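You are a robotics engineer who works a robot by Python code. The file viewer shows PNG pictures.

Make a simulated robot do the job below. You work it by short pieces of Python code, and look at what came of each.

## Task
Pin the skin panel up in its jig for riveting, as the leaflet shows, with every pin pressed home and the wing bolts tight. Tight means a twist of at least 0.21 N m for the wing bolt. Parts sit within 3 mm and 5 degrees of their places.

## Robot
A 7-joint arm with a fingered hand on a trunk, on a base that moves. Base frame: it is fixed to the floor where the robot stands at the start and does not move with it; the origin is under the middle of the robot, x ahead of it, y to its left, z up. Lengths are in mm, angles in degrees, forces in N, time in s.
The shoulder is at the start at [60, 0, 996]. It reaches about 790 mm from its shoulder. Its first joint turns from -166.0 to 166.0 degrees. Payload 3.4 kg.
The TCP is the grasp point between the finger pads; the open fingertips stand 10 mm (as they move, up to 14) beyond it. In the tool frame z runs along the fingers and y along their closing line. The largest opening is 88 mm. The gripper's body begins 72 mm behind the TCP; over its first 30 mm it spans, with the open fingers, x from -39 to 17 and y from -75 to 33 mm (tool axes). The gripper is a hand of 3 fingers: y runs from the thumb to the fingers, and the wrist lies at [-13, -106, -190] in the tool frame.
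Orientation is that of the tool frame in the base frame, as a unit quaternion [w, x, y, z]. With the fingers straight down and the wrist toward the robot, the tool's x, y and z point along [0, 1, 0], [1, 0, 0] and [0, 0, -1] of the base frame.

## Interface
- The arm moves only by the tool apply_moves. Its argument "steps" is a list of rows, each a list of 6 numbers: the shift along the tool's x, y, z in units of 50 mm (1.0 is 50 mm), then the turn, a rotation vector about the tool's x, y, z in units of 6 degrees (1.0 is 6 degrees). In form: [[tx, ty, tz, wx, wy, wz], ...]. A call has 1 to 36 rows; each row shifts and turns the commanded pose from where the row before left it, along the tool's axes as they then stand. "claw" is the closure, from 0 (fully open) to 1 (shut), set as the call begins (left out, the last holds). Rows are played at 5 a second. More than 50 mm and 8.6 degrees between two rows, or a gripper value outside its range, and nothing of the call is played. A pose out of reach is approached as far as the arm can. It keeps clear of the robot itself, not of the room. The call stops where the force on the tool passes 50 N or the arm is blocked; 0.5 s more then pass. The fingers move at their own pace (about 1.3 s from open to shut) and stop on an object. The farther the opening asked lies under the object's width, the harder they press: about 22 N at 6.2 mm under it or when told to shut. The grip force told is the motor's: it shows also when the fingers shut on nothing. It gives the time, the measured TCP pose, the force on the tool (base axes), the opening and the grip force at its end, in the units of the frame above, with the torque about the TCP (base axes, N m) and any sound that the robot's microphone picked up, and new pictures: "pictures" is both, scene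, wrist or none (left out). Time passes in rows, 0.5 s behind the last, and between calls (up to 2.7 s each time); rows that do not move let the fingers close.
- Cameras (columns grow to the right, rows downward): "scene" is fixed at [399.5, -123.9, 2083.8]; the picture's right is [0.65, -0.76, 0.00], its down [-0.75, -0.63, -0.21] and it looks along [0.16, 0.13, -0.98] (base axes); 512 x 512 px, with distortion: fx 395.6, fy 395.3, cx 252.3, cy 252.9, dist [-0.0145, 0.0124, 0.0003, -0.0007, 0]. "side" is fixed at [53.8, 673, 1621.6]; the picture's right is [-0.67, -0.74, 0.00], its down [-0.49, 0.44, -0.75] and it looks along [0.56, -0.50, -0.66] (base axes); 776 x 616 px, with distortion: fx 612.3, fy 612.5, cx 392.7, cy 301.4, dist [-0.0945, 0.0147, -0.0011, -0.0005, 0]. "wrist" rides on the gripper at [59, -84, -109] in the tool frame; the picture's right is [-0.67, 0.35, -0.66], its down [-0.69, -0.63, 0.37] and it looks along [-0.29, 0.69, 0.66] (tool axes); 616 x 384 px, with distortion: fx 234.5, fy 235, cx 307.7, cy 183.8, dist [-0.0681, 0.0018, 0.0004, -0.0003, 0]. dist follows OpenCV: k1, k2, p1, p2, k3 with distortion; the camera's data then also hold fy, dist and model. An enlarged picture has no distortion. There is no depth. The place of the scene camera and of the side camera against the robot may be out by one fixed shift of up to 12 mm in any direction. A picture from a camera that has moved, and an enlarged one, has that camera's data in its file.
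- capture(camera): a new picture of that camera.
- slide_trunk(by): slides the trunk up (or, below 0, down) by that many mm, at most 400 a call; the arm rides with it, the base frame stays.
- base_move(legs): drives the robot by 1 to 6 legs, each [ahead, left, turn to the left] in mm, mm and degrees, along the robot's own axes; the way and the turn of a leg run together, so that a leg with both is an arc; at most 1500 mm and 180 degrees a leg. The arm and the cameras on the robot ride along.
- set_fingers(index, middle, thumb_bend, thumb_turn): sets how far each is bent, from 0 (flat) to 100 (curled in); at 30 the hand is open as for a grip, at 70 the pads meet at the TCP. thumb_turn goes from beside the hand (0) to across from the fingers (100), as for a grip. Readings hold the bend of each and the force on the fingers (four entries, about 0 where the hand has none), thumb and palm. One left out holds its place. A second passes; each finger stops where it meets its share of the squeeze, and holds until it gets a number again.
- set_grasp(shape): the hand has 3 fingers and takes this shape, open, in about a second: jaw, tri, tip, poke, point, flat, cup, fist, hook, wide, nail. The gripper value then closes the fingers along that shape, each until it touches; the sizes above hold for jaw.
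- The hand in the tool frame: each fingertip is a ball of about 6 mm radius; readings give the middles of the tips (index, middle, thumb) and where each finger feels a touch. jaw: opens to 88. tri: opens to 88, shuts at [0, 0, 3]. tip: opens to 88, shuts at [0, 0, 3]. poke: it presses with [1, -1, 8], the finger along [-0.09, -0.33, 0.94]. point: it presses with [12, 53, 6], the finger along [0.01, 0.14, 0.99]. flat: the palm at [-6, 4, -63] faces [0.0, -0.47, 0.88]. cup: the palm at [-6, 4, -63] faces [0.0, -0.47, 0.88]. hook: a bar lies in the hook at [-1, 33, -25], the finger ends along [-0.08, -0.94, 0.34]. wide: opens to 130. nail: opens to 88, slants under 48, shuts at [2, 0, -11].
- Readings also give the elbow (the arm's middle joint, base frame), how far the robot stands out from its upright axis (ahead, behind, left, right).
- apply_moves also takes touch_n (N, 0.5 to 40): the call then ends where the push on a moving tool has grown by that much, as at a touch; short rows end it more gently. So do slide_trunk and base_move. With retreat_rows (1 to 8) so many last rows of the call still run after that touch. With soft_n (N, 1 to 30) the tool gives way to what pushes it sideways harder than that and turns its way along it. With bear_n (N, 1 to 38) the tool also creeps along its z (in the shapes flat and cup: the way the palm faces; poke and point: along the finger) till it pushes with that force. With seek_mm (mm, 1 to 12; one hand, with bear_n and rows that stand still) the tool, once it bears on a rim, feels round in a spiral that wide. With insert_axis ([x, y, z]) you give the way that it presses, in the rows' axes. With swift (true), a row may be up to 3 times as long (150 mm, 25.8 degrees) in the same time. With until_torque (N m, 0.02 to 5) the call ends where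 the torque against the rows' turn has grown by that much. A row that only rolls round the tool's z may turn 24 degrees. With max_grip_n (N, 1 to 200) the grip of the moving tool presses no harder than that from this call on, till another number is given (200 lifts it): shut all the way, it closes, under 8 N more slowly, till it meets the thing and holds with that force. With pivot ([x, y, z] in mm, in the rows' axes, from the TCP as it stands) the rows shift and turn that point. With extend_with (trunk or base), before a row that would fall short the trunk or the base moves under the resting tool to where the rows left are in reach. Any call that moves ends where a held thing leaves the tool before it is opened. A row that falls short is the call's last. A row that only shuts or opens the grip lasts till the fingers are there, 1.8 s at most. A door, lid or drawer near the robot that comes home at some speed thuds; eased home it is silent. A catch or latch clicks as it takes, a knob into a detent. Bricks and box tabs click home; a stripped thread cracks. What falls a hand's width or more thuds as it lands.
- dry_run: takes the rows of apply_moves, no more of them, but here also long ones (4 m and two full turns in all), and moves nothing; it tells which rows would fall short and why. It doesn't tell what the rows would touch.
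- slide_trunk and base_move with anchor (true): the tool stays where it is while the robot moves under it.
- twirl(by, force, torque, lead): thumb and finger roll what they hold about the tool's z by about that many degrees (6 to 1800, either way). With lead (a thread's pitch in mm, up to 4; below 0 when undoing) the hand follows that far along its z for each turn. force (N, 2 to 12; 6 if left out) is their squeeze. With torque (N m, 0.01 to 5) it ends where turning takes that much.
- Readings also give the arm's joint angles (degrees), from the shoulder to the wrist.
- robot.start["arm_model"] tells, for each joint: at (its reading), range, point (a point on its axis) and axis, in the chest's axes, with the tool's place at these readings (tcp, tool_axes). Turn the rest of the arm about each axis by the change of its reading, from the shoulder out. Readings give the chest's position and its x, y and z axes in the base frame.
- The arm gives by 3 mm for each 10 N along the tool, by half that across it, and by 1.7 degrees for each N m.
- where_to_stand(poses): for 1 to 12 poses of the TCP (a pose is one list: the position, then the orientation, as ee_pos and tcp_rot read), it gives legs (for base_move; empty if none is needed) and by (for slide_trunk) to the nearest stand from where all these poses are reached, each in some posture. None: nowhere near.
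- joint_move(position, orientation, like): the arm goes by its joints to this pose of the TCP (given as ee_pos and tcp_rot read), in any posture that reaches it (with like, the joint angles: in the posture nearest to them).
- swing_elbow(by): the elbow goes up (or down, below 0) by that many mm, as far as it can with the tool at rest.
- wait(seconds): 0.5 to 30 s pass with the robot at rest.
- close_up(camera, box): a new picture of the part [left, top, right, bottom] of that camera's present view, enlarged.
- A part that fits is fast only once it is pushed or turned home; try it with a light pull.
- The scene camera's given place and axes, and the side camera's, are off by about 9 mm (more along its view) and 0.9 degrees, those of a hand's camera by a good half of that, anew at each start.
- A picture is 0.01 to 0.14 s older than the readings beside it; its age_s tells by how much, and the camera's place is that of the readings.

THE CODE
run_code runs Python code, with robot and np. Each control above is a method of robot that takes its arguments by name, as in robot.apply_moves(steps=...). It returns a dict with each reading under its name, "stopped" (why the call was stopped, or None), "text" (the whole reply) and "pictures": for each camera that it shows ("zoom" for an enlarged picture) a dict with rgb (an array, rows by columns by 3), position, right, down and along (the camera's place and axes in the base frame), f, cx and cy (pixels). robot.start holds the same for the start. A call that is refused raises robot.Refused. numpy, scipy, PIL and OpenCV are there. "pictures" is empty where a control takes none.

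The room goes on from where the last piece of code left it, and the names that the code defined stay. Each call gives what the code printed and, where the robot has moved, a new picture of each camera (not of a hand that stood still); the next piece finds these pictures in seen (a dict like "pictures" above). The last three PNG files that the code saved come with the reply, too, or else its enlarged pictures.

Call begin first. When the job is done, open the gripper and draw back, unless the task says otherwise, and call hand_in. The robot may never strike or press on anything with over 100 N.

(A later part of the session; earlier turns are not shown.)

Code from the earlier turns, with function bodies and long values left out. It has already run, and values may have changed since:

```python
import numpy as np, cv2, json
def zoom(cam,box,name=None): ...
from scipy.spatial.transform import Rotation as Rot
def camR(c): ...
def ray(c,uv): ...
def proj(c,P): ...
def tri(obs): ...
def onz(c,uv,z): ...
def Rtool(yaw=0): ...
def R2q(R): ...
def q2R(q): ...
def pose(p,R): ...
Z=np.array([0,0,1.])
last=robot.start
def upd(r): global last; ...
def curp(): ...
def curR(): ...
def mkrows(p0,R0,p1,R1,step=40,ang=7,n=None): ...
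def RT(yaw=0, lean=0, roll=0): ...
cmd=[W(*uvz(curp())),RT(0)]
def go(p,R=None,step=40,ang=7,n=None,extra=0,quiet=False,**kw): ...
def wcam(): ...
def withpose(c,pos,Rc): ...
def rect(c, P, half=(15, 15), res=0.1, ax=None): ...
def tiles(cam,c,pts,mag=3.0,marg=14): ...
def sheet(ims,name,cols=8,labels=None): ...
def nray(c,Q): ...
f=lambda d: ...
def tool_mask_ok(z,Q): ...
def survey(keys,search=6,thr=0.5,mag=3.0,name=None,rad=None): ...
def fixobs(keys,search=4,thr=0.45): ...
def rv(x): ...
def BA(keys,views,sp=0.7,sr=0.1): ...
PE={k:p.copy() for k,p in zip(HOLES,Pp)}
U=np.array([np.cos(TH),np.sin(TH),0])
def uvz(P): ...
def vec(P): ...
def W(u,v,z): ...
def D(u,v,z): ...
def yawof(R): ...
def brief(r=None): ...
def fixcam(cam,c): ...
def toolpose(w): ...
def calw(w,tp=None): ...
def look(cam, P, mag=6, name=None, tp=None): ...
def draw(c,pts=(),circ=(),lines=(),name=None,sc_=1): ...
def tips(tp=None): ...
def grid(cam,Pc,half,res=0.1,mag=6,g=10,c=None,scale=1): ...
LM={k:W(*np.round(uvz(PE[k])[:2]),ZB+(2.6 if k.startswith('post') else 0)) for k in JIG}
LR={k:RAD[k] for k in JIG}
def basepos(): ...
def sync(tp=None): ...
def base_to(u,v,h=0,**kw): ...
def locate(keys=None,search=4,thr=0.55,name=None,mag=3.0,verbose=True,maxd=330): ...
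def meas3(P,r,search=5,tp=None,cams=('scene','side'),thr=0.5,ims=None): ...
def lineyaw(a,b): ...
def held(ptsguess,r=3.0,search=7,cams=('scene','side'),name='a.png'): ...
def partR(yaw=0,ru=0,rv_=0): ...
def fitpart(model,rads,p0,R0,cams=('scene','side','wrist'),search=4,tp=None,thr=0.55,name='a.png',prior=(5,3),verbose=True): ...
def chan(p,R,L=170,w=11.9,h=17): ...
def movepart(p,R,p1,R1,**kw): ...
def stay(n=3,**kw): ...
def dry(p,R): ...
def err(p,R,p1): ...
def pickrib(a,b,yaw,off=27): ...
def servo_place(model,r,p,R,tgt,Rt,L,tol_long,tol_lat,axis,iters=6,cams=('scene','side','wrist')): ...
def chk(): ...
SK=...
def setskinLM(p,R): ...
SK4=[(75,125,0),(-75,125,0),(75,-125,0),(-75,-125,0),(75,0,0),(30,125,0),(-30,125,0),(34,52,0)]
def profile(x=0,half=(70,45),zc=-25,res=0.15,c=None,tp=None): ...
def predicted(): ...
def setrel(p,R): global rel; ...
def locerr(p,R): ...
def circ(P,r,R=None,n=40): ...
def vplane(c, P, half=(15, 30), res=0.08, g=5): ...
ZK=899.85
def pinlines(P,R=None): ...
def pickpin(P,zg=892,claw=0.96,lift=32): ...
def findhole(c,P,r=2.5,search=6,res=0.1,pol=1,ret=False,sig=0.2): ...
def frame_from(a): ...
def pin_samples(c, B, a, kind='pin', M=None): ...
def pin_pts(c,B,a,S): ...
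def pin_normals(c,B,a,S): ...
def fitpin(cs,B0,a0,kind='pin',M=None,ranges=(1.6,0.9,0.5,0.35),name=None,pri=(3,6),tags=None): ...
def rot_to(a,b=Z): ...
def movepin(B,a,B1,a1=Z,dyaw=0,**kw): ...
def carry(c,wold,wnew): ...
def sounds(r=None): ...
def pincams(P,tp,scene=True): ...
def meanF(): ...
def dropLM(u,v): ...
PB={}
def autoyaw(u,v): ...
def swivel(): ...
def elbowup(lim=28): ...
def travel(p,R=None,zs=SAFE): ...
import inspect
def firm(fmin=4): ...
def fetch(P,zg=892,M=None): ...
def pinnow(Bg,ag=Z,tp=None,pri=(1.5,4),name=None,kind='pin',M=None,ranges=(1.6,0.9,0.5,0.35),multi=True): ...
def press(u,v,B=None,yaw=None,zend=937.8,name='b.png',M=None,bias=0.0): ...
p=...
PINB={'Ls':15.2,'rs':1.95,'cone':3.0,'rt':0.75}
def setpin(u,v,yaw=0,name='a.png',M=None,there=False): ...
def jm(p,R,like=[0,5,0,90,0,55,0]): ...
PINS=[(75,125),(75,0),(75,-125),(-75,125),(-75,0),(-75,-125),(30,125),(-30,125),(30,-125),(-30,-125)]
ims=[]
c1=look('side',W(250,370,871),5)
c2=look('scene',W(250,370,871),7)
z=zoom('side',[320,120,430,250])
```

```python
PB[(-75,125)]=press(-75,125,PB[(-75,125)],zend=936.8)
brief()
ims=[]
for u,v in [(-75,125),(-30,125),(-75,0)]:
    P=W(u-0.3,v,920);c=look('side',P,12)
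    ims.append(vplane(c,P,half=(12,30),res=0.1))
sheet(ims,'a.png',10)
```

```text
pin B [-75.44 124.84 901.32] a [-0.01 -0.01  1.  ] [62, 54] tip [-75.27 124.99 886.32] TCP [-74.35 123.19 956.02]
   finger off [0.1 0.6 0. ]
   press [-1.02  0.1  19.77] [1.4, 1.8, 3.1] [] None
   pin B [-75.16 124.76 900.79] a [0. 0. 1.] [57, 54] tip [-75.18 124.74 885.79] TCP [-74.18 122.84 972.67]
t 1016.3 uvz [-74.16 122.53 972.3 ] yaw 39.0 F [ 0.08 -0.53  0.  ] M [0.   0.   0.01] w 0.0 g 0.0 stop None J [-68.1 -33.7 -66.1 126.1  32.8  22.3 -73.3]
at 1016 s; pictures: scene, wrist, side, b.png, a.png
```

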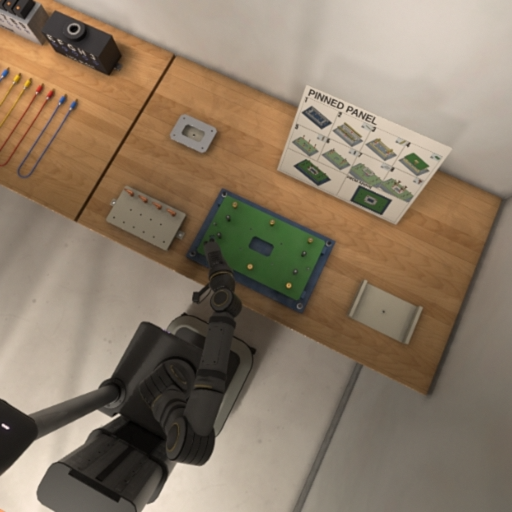

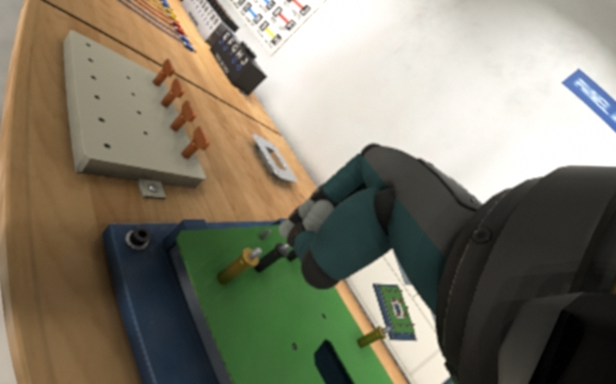

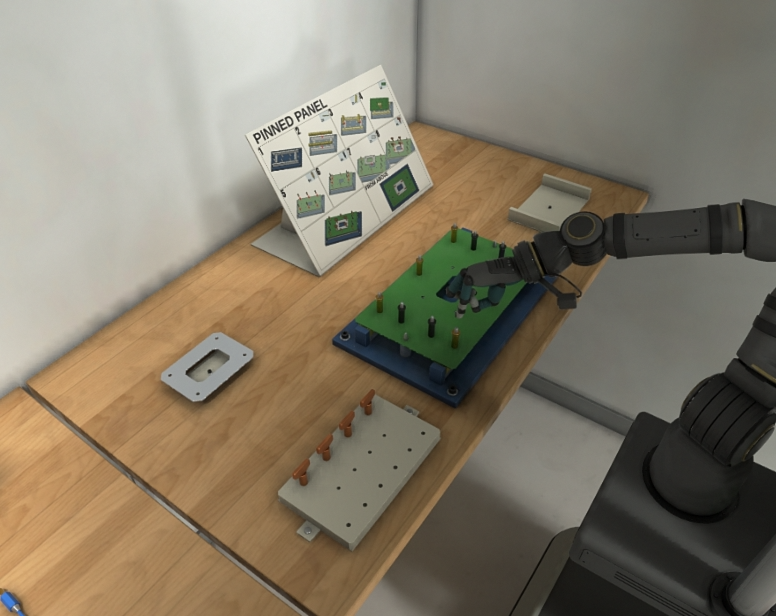

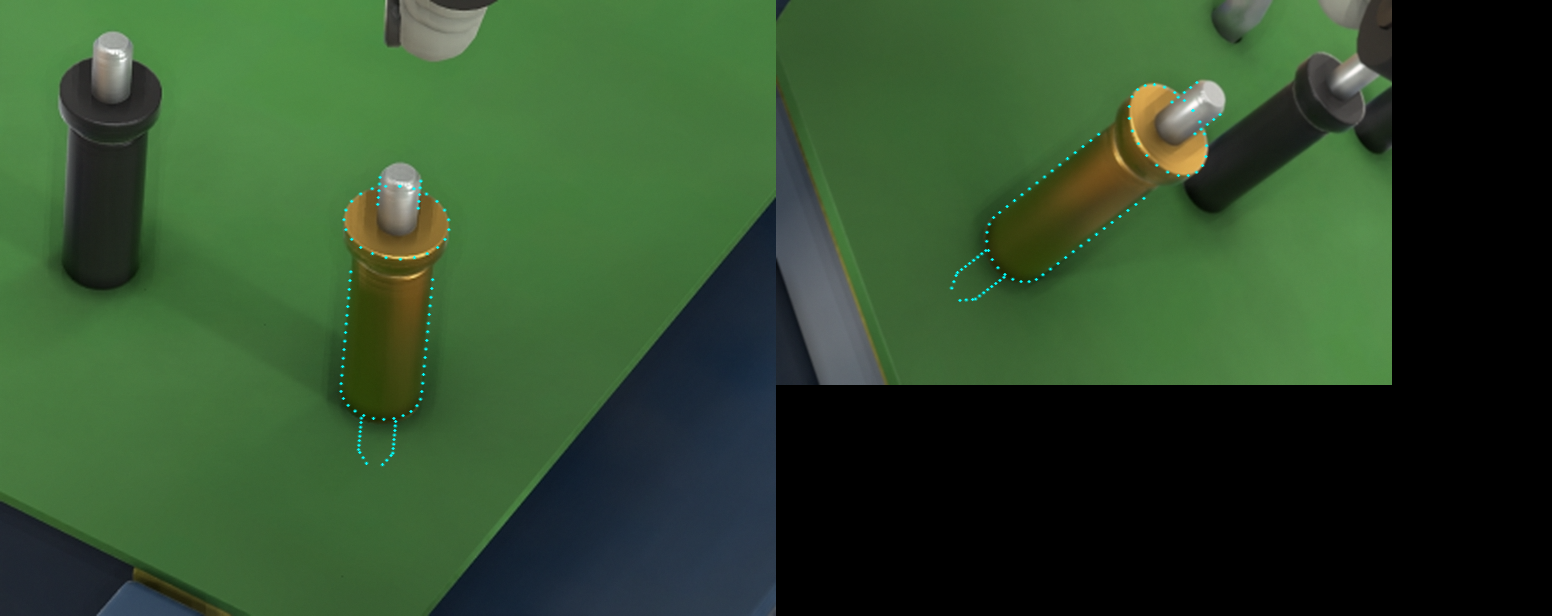

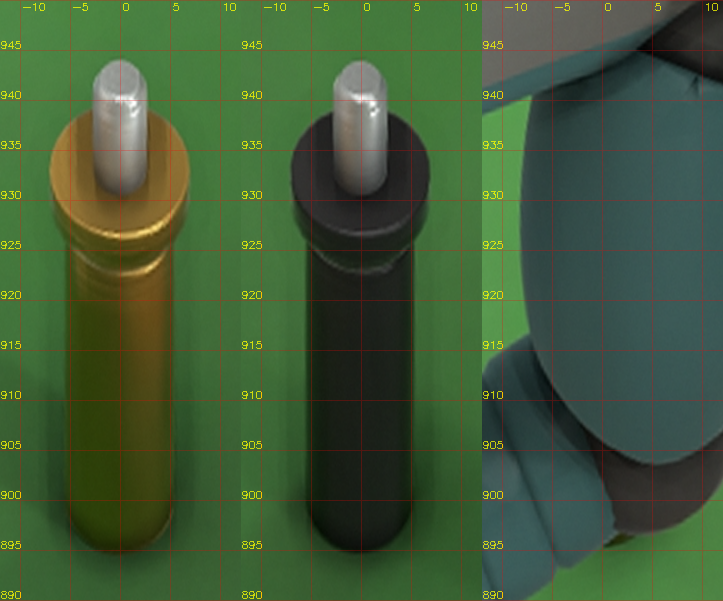

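```python
go(cmd[0]+D(0,0,60),step=20,quiet=True)
go(W(-130,380,1030),RT(15),step=35,ang=6,extra=1)
DC=W(250.2,370.2,871.6)
c2=look('scene',DC,7);c1=look('side',DC,5)
g1=grid(c2,DC,half=(75,60),res=0.2) if False else None
```

```text
t 1020.3 uvz [-130.49  378.27 1030.4 ] yaw 14.7 F [ 0.25 -0.26 -0.6 ] M [-0.01 -0.02 -0.02] w 0.0 g 0.0 stop None J [-31.    6.7  18.8  85.  -26.   59.1  41.6]
at 1020 s; pictures: scene, wrist, side, 2063_zoom.png, 2064_zoom.png
```

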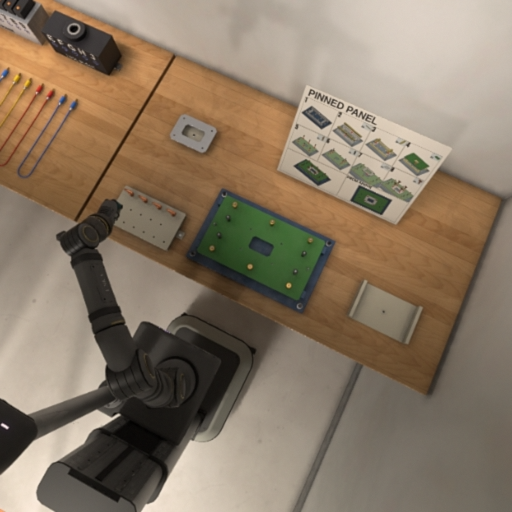

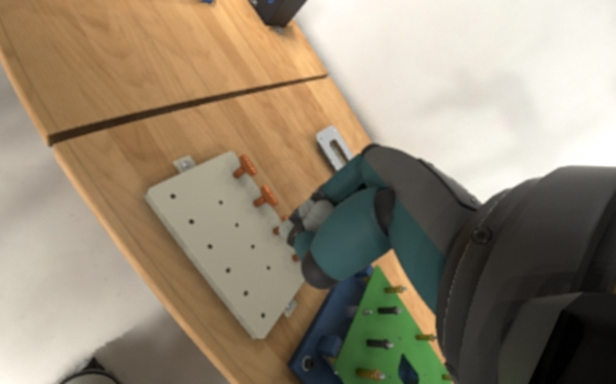

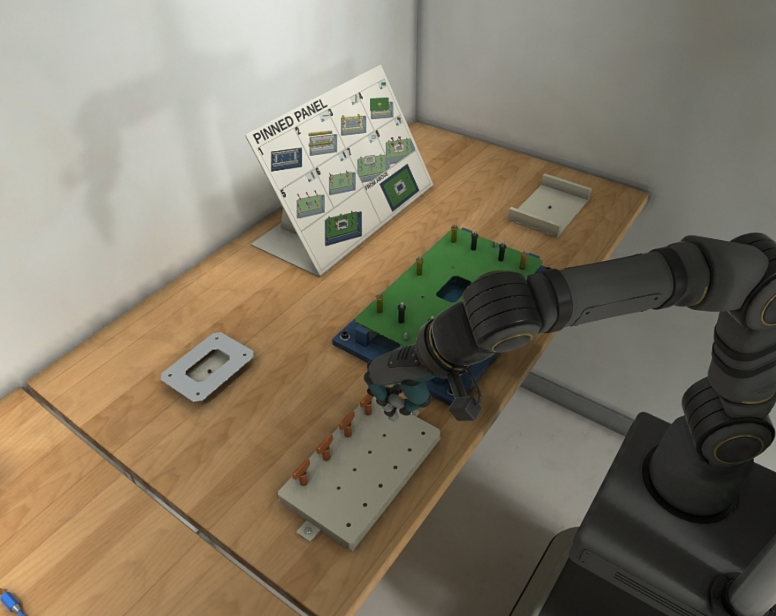

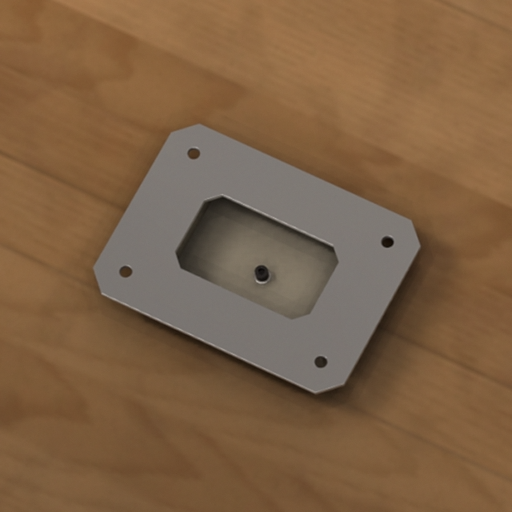

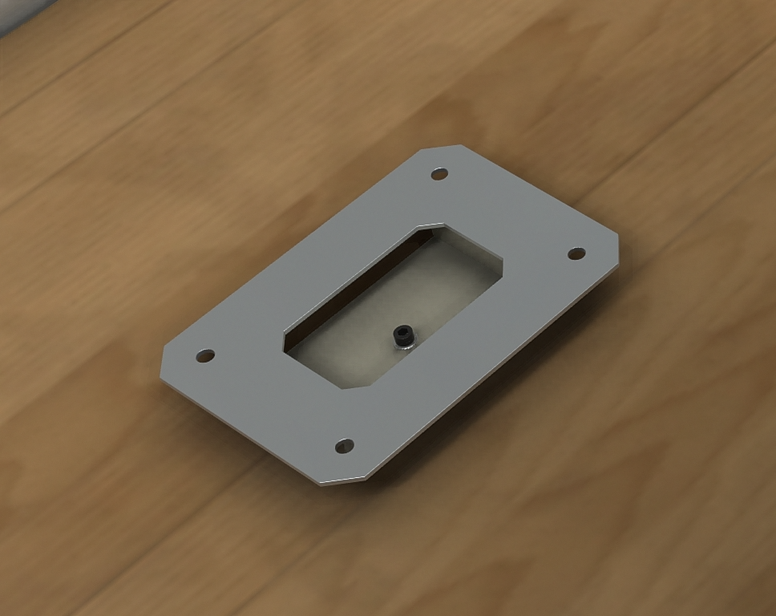

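```python
g1=grid('scene',DC,(75,58),res=0.2,c=c2);g2=grid('side',DC,(75,58),res=0.2,c=c1)
sheet([g1,g2],'a.png',2)
SC=W(0,0,ZK)
g1=grid('scene',SC,(75,58),res=0.2,mag=6)
sheet([g1],'b.png',1)
```

```text
at 1020 s; pictures: a.png, b.png
```

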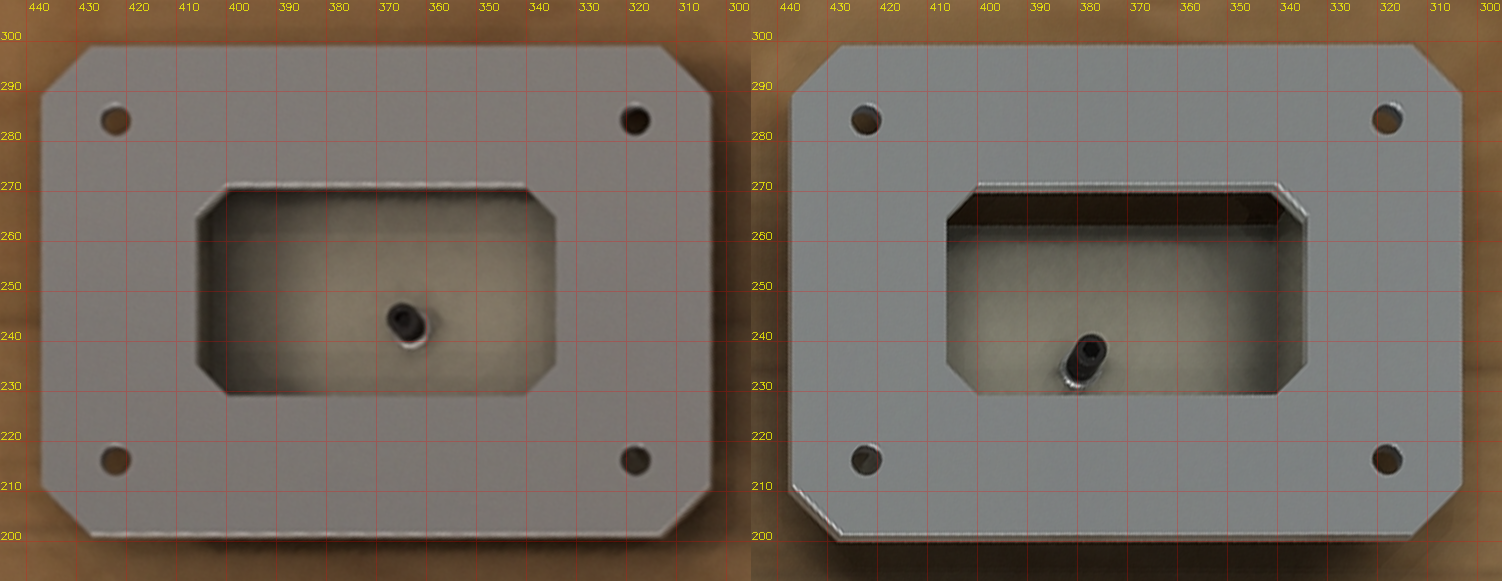

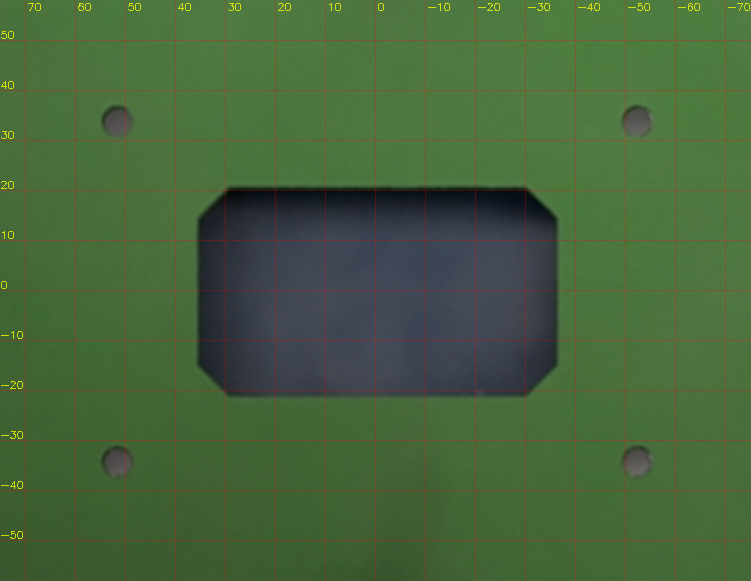

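```python
go(W(-130,230,1060),RT(0),step=35,ang=6,extra=1)
upd(robot.set_grasp(shape='wide'))
base_to(-425,190);brief()
print(dry(W(250,370,872),RT(0))[:200]);print(dry(W(250,370,980),RT(0))[:200]);print(dry(W(0,0,905),RT(0))[:200])
```

```text
t 1022.0 uvz [-130.24  228.86 1058.3 ] yaw -0.1 F [-0.46  0.21  0.2 ] M [-0.04 -0.   -0.02] w 0.0 g 0.1 stop None J [-21.5 -11.7   9.1  98.7 -18.2  61.4  35.1]
base [-421.8  193.7   -0.5] None
t 1024.6 uvz [ -14.51  360.8  1058.9 ] yaw -0.1 F [-0.2   0.46 -0.1 ] M [ 0.    0.01 -0.01] w 129.9 g 0.0 stop None J [-21.5 -11.8   9.1  98.8 -18.3  61.4  35.2]
every row is in reach
fingertips at the last pose, as now bent (base frame): [[835.0, 468.0, 884.0], [839.0, 454.0, 883.0], [699.0, 431.0, 885.0]]
would fall short: row 7 (row 7: the arm is stretched; short by 10.0 mm and 0.0 degrees; the last pose is in reach with the trunk moved by 50.0 mm; with extend_with the robot looks for a place from whi
every row is in reach
fingertips at the last pose, as now bent (base frame): [[676.0, 51.0, 917.0], [680.0, 36.0, 916.0], [540.0, 14.0, 918.0]]
at 1025 s; pictures: scene, wrist, side
```

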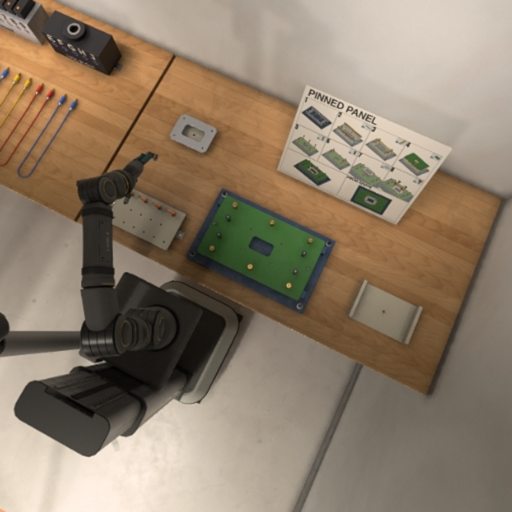

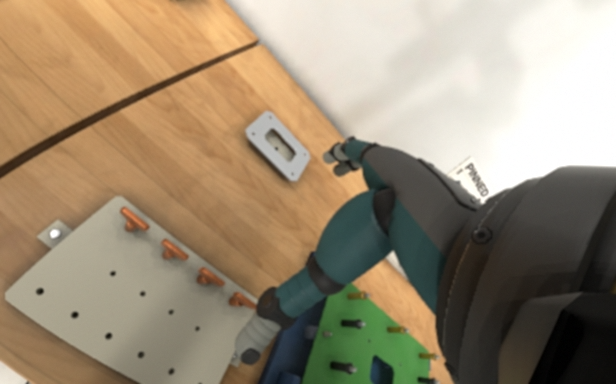

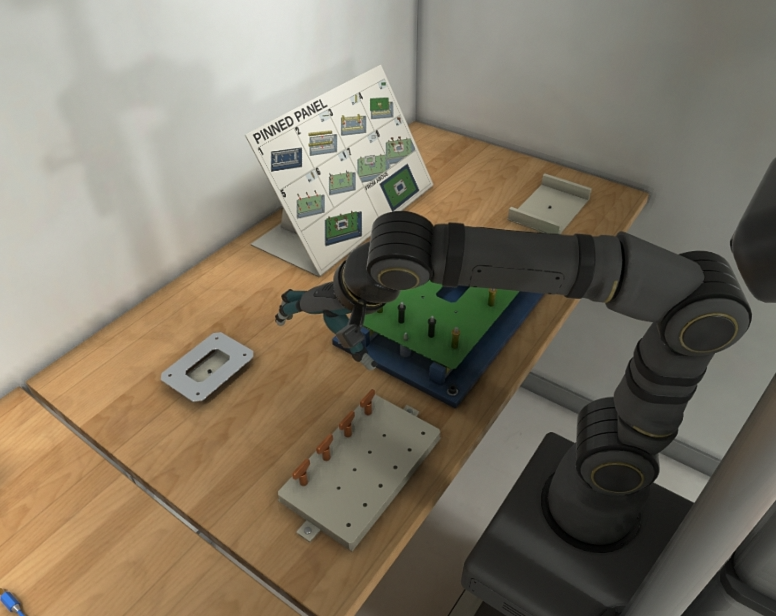

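```python
upd(robot.slide_trunk(by=70));sync();brief()
stay(1,claw=1-106/130,max_grip_n=200,quiet=True)
go(W(150,370,1000),RT(0),step=30,quiet=True)
go(W(250.2,370.2,915),RT(0),step=20,extra=3)
print(last['fingertips'],last['grip_width'],last['bend'])
for k in ['dbLf','dbLn','dbRf','dbRn']: LM[k]=PE[k].copy();LR[k]=2.9
tp=locate(name='c.png');sync(tp)
P=W(250.2,370.2,915)
c=look('side',P+20*Z,4.5)
im,ok,back=rect(c,tp[0]+25*Z,(90,50),0.15,ax=(U,-Z));im=np.ascontiguousarray(im)
H_,W_=im.shape[:2]
for y in range(-80,81,10):
    X=int(W_//2+y/0.15);cv2.line(im,(X,0),(X,H_),(255,0,0),1);cv2.putText(im,str(y),(X+2,12),0,0.4,(255,255,0),1)
for z_ in range(-20,71,10):
    Y=int(H_//2-(z_-25)/0.15);cv2.line(im,(0,Y),(W_,Y),(255,0,0),1);cv2.putText(im,str(z_),(0,Y-2),0,0.4,(255,255,0),1)
sheet([im],'a.png',1)
```

```text
t 1026.0 uvz [ -13.8   359.91 1128.9 ] yaw -0.1 F [-0.58 -0.28  0.1 ] M [-0.01 -0.03  0.03] w 129.9 g 0.1 stop None J [-21.5 -11.8   9.1  98.9 -18.3  61.3  35.2]
t 1032.7 uvz [250.86 369.78 915.9 ] yaw -0.1 F [0.22 0.05 0.2 ] M [ 0.    0.   -0.03] w 105.3 g 0.1 stop None J [-15.5  51.3   5.5  51.9 -21.7  43.   29.1]
[[4.7, 57.6, -3.6], [-8.9, 59.1, -1.3], [-0.1, -58.2, -4.4]] 105.3 [24.0, 24.0, 0.0, 100.0]
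locate n 2 uvz [250.69 369.96 914.78] yaw -0.24 corr [ 0.34  0.45 -0.94] [-0.14  0.22 -0.11] maxres 0.3
at 1033 s; pictures: scene, wrist, side, c.png, a.png
```

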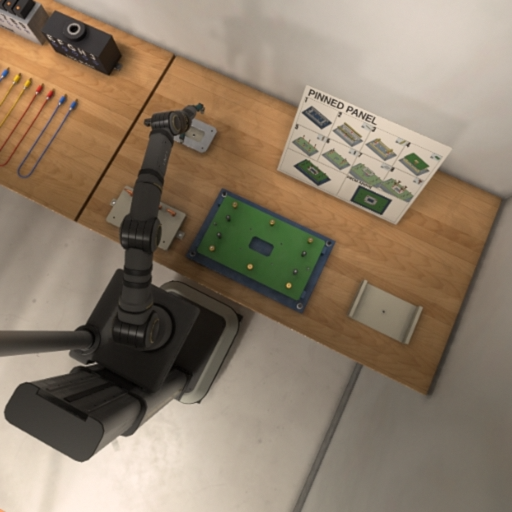

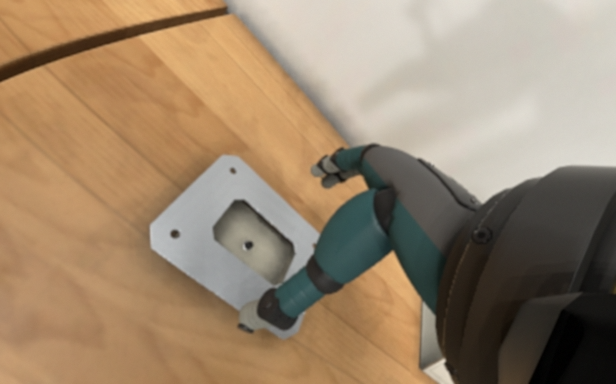

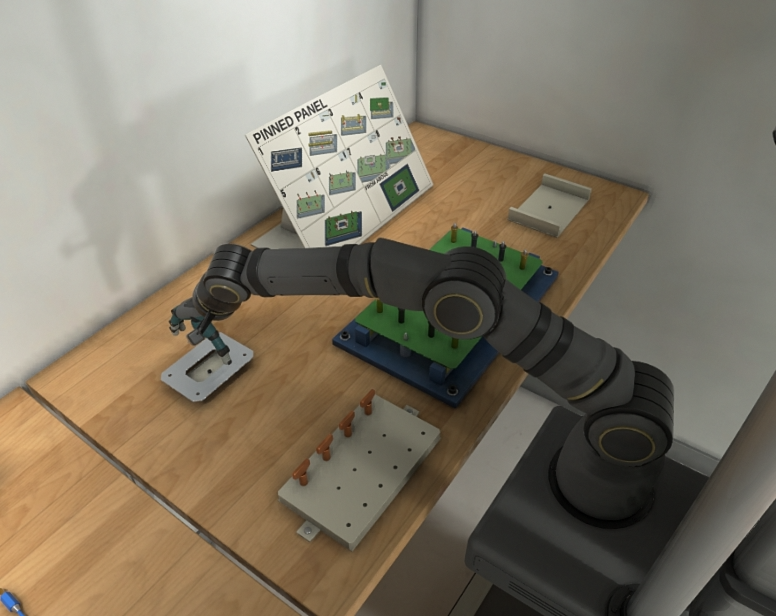

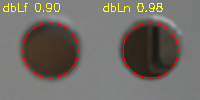

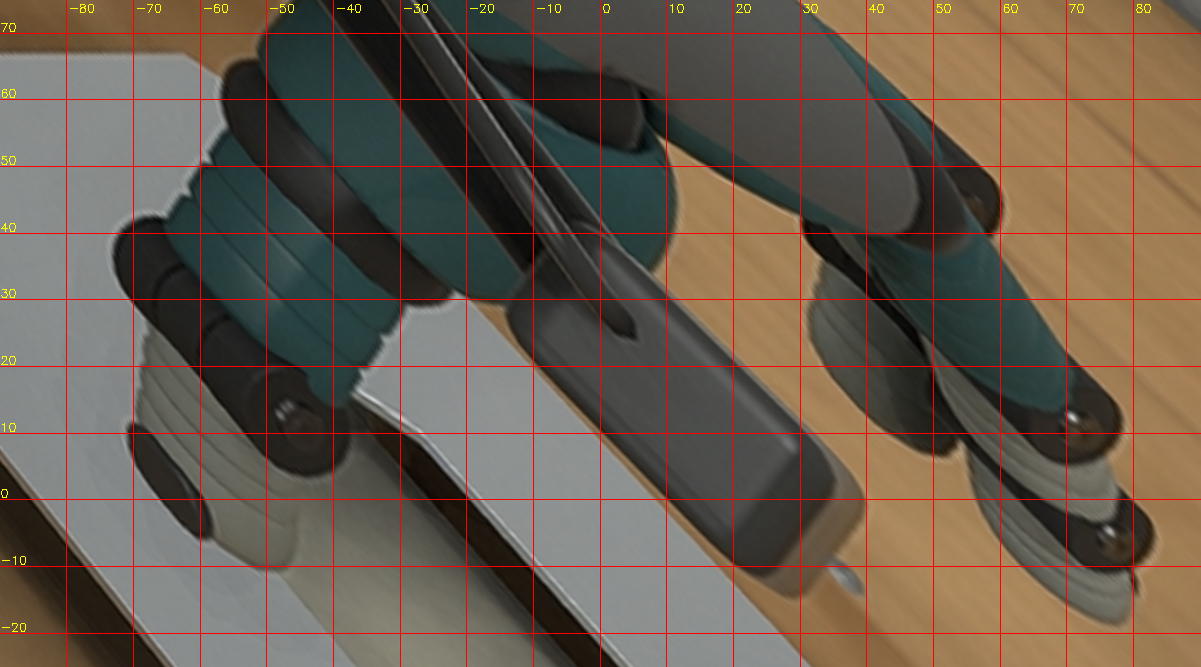

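```python
go(W(250.2,370.2,990),step=25,quiet=True)
go(W(100,280,1000),step=35,quiet=True)
go(W(0,0,1000),step=35,quiet=True)
stay(1,claw=1-101/130,quiet=True)
go(W(0,2,965),step=15,extra=3)
print(last['fingertips'],last['grip_width'],last['bend'])
for k in ['dbLf','dbLn','dbRf','dbRn']: LM.pop(k)
tp=locate();sync(tp)
def prof(tp,name='a.png',mag=4.5):
    c=look('side',tp[0]+20*Z,mag)
    im,ok,back=rect(c,tp[0]+25*Z,(90,50),0.15,ax=(U,-Z));im=np.ascontiguousarray(im[:,::-1])
    H_,W_=im.shape[:2]
    for y in range(-80,81,10):
        X=int(W_//2-y/0.15);cv2.line(im,(X,0),(X,H_),(255,0,0),1);cv2.putText(im,str(y),(X+2,12),0,0.4,(255,255,0),1)
    for z_ in range(-20,71,10):
        Y=int(H_//2-(z_-25)/0.15);cv2.line(im,(0,Y),(W_,Y),(255,0,0),1);cv2.putText(im,str(z_),(0,Y-2),0,0.4,(255,255,0),1)
    sheet([im],name,1);return c
c=prof(tp);sheet([c['rgb']],'b.png',1)
```

```text
t 1041.4 uvz [  0.29   2.12 967.  ] yaw -0.1 F [ 0.3  -0.48  0.3 ] M [-0.01 -0.04  0.  ] w 101.7 g 0.1 stop None J [ 15.6   0.9 -22.3 116.2  37.2  38.5 -62.5]
[[4.9, 55.6, -1.7], [-8.9, 55.8, 1.1], [0.1, -56.3, -2.4]] 101.7 [26.0, 26.0, 5.0, 99.0]
locate n 3 uvz [  0.74   1.72 966.37] yaw -0.24 corr [ 0.33 -0.45 -0.4 ] [ 0.13  0.25 -1.13] maxres 0.4
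at 1041 s; pictures: scene, wrist, side, a.png, b.png
```

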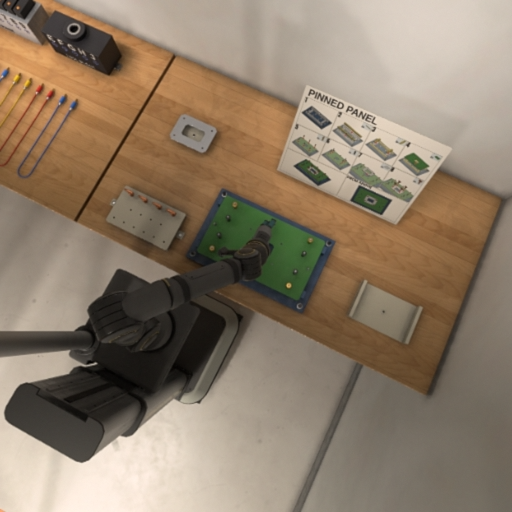

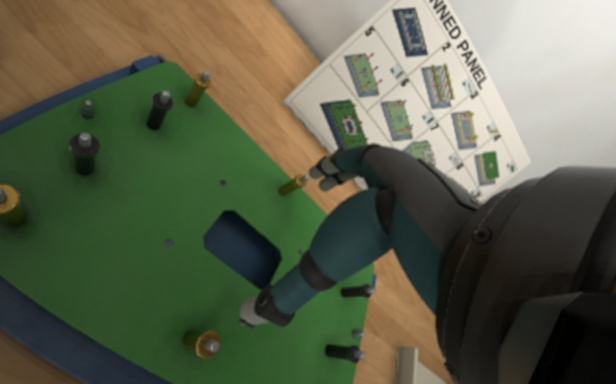

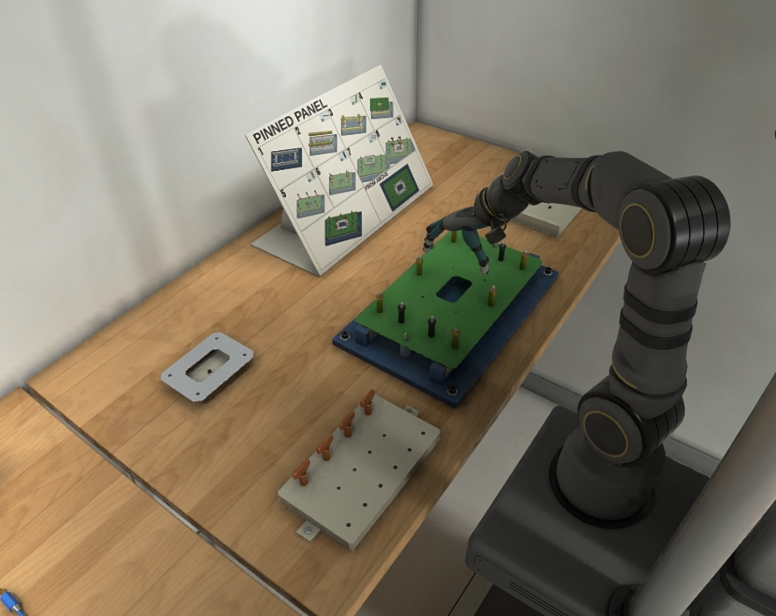

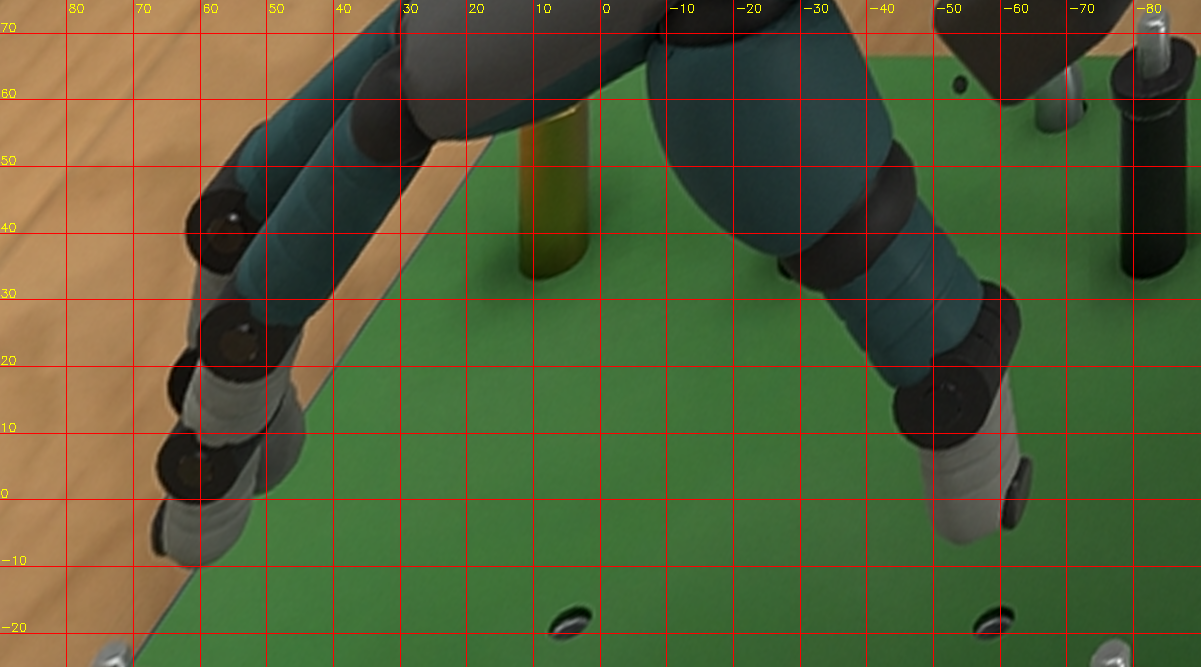

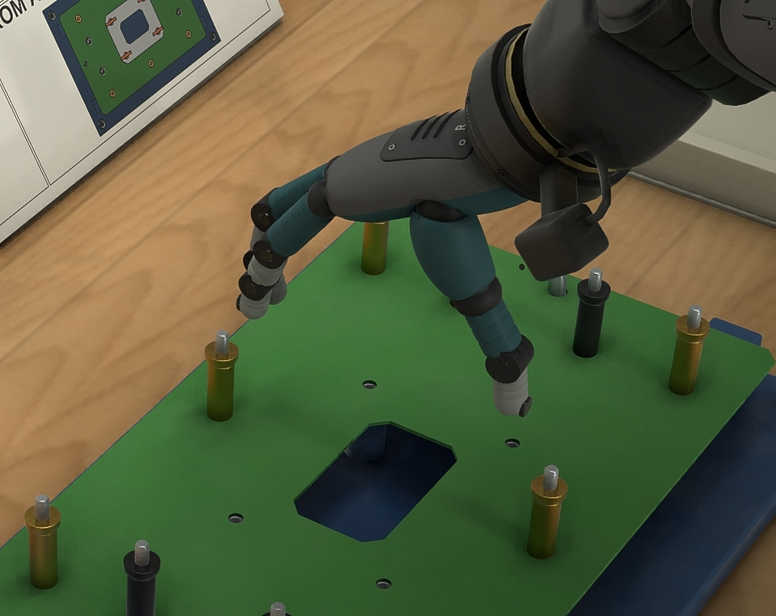

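```python
go(W(0,2,1000),step=20,quiet=True)
stay(1,claw=1-108/130,quiet=True)
go(W(100,280,1000),step=35,quiet=True)
RD=RT(0,1.5)
go(W(250.2,372.5,985),RD,step=35,quiet=True)
go(W(250.2,372.5,895),RD,step=15,extra=3)
for k in ['dbLf','dbLn','dbRf','dbRn']: LM[k]=PE[k].copy();LR[k]=2.9
tp=locate();sync(tp)
r=go(W(250.2,372.5,869.2),RD,step=3,touch_n=3,extra=2)
tp=locate();print([uvz(t) for t in tips(tp)])
```

```text
t 1050.6 uvz [248.21 373.79 893.6 ] yaw 0.3 F [-0.7  -0.35  0.4 ] M [-0.02  0.01  0.01] w 107.8 g 0.1 stop None J [-16.9  50.8   3.6  57.3 -23.2  37.   31.9]
locate n 3 uvz [248.73 373.02 892.9 ] yaw 0.26 corr [ 0.34 -0.2  -1.09] [-0.02  0.4  -0.61] maxres 0.3
t 1053.3 uvz [250.25 371.98 870.8 ] yaw -0.1 F [-0.28 -0.76  0.1 ] M [0.03 0.01 0.01] w 107.8 g 0.2 stop None J [-17.2  52.8   2.5  58.4 -23.5  33.7  33.5]
locate n 3 uvz [250.41 371.9  868.96] yaw -0.22 corr [-0.38 -0.06 -1.74] [ 0.88  0.23 -1.58] maxres 0.4
[array([309.79, 376.65, 874.64]), array([310.48, 362.66, 873.21]), array([190.13, 371.92, 870.97])]
at 1053 s; pictures: scene, wrist, side, 2102_zoom.png, 2105_zoom.png, 2106_zoom.png
```

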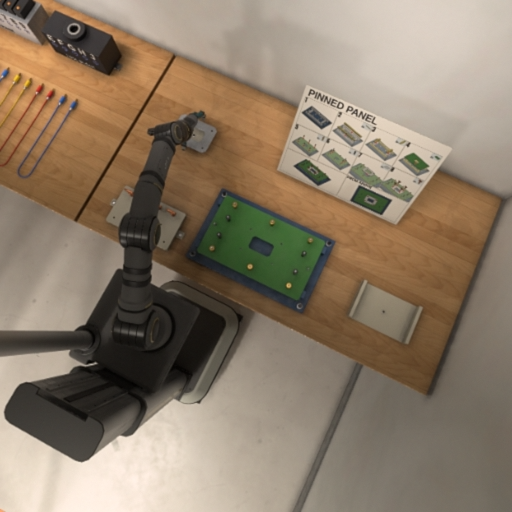

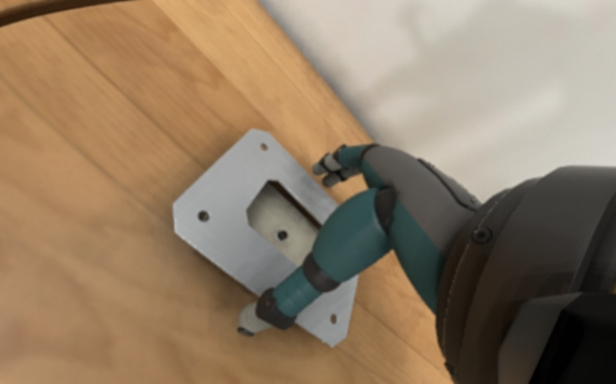

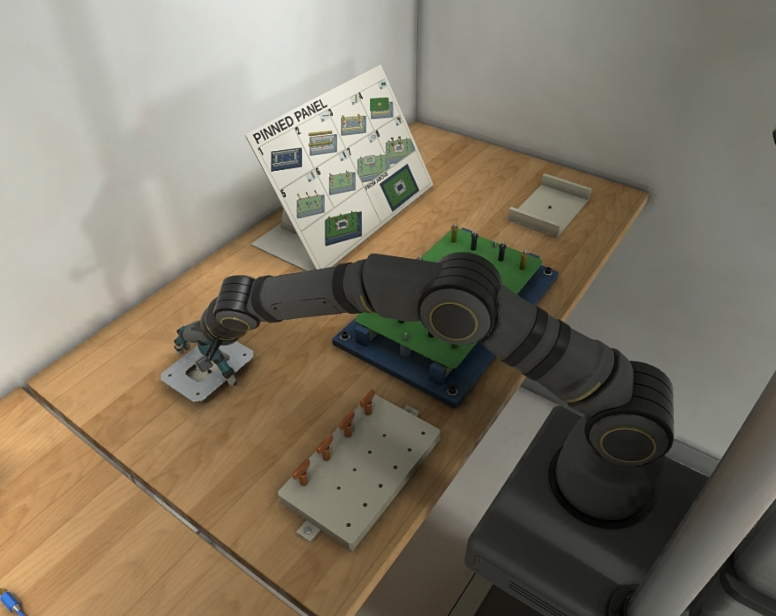

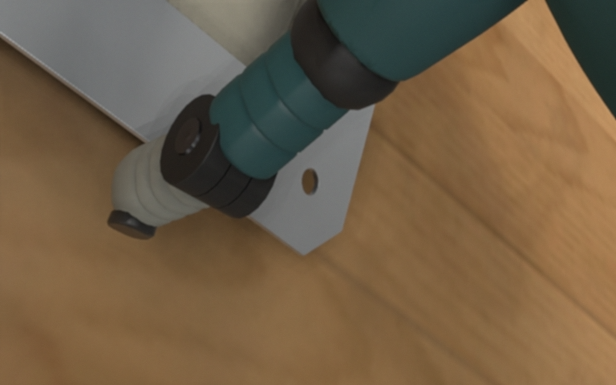

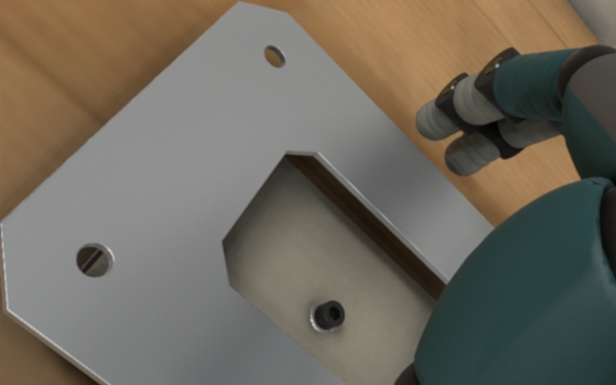

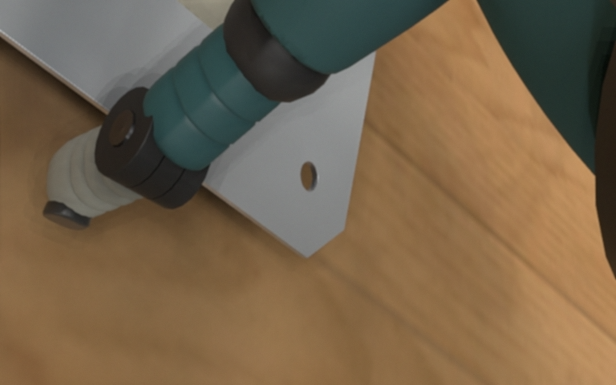

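```python
stay(3,claw=1-102/130)
tp=locate();print([uvz(t) for t in tips(tp)],last['finger forces'],last['fingertips'])
```

```text
t 1055.2 uvz [249.85 372.9  870.1 ] yaw -0.1 F [-0.01  0.82  0.3 ] M [-0.01 -0.01  0.  ] w 99.1 g 0.9 stop None J [-17.2  52.6   2.5  58.6 -23.6  33.7  33.5]
locate n 3 uvz [250.08 371.67 869.65] yaw -0.16 corr [ 0.18 -0.61 -0.45] [ 0.2   0.3  -1.34] maxres 0.4
[array([303.84, 376.12, 872.09]), array([304.83, 362.12, 871.28]), array([196.79, 371.62, 868.54])] [0.7, 0.3, 0.0, 0.0, 1.1, 0.0] [[4.6, 53.8, -1.0], [-9.4, 54.8, -0.2], [-0.2, -53.3, -0.3]]
at 1055 s; pictures: scene, wrist, side, 2110_zoom.png, 2111_zoom.png
```

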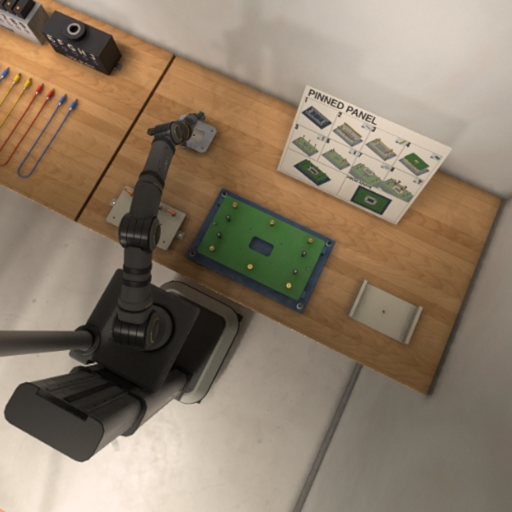

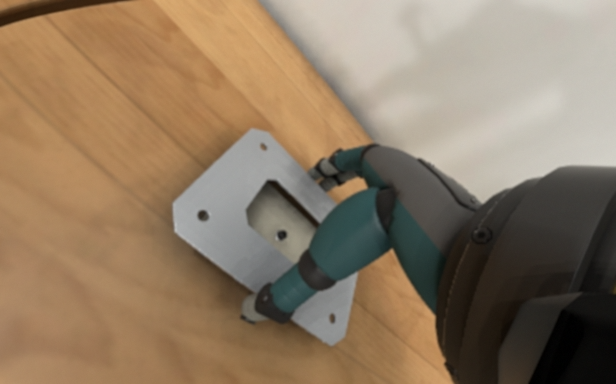

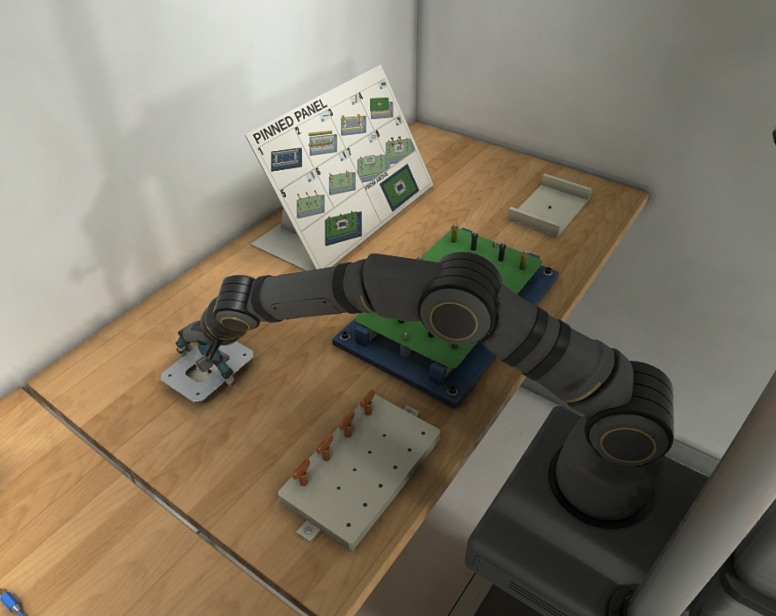

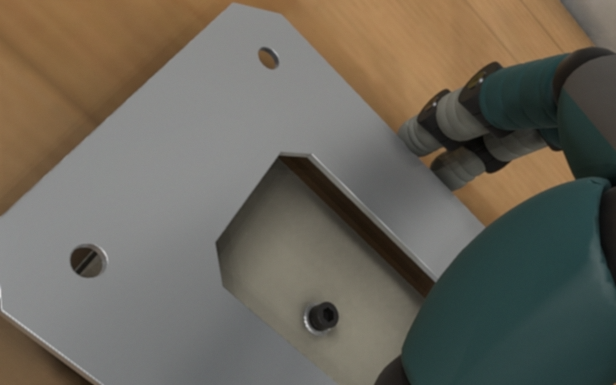

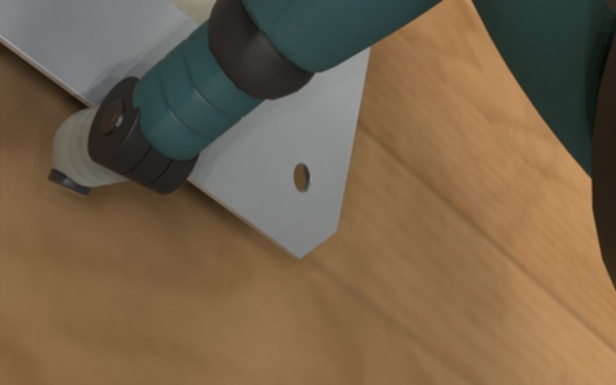

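```python
stay(3,claw=1-108/130,quiet=True)
RD=RT(0,0)
go(cmd[0]+D(0,0.3,-1.3),RD,n=2,extra=2,quiet=True)
stay(2,claw=1-103/130,quiet=True)
stay(6,claw=1-88/130)
tp=locate();print([uvz(t) for t in tips(tp)],last['finger forces'],last['fingertips'],last['touch'])
F0=meanF()
r=go(cmd[0]+D(0,0,6),step=1.5,extra=6);print(meanF()-F0,last['finger forces'],last['touch'])
for k in ['dbLf','dbLn','dbRf','dbRn']: LM.pop(k)
DB=[(34,52,0),(-34,52,0),(34,-52,0),(-34,-52,0)]
tp=toolpose(wcam())
p,R,_=fitpart(DB,2.9,W(250.2,370.2,877.6),partR(),tp=tp,name='a.png')
print('in tool',tp[1].T@(p-tp[0]))
```

```text
t 1061.5 uvz [250.79 372.98 868.3 ] yaw -0.0 F [-0.61  0.45  0.7 ] M [0.05 0.03 0.  ] w 97.1 g 20.3 stop None J [-16.6  54.    3.6  55.9 -22.8  36.2  31.9]
locate n 3 uvz [249.55 371.87 868.15] yaw 0.10 corr [-0.76 -0.62 -0.82] [-0.65  0.24  2.53] maxres 0.6
[array([303.44, 377.46, 869.61]), array([302.77, 362.46, 866.3 ]), array([194.85, 372.16, 868.69])] [2.9, 1.6, 0.0, 0.0, 3.9, 0.1] [[5.5, 53.9, -1.4], [-9.5, 53.2, 1.9], [0.4, -54.7, -0.6]] [[5.4, 48.5, -2.9], [-8.8, 49.2, -0.7], [0.6, -48.4, -3.3]]
t 1063.8 uvz [249.59 372.24 873.9 ] yaw -0.0 F [ 0.12  0.07 -0.5 ] M [0.   0.   0.03] w 89.2 g 0.1 stop stopped in row 10: the held thing left the tool; the commanded pose is now the measured one J [-16.6  53.4   3.7  56.  -22.7  36.7  31.7]
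Traceback (most recent call last):
  File "code138", line 8, in <module>
    r=go(cmd[0]+D(0,0,6),step=1.5,extra=6);print(meanF()-F0,last['finger forces'],last['touch'])
                                                                                  ~~~~^^^^^^^^^
KeyError: 'touch'
at 1064 s; pictures: scene, wrist, side, 2118_zoom.png, 2119_zoom.png
```

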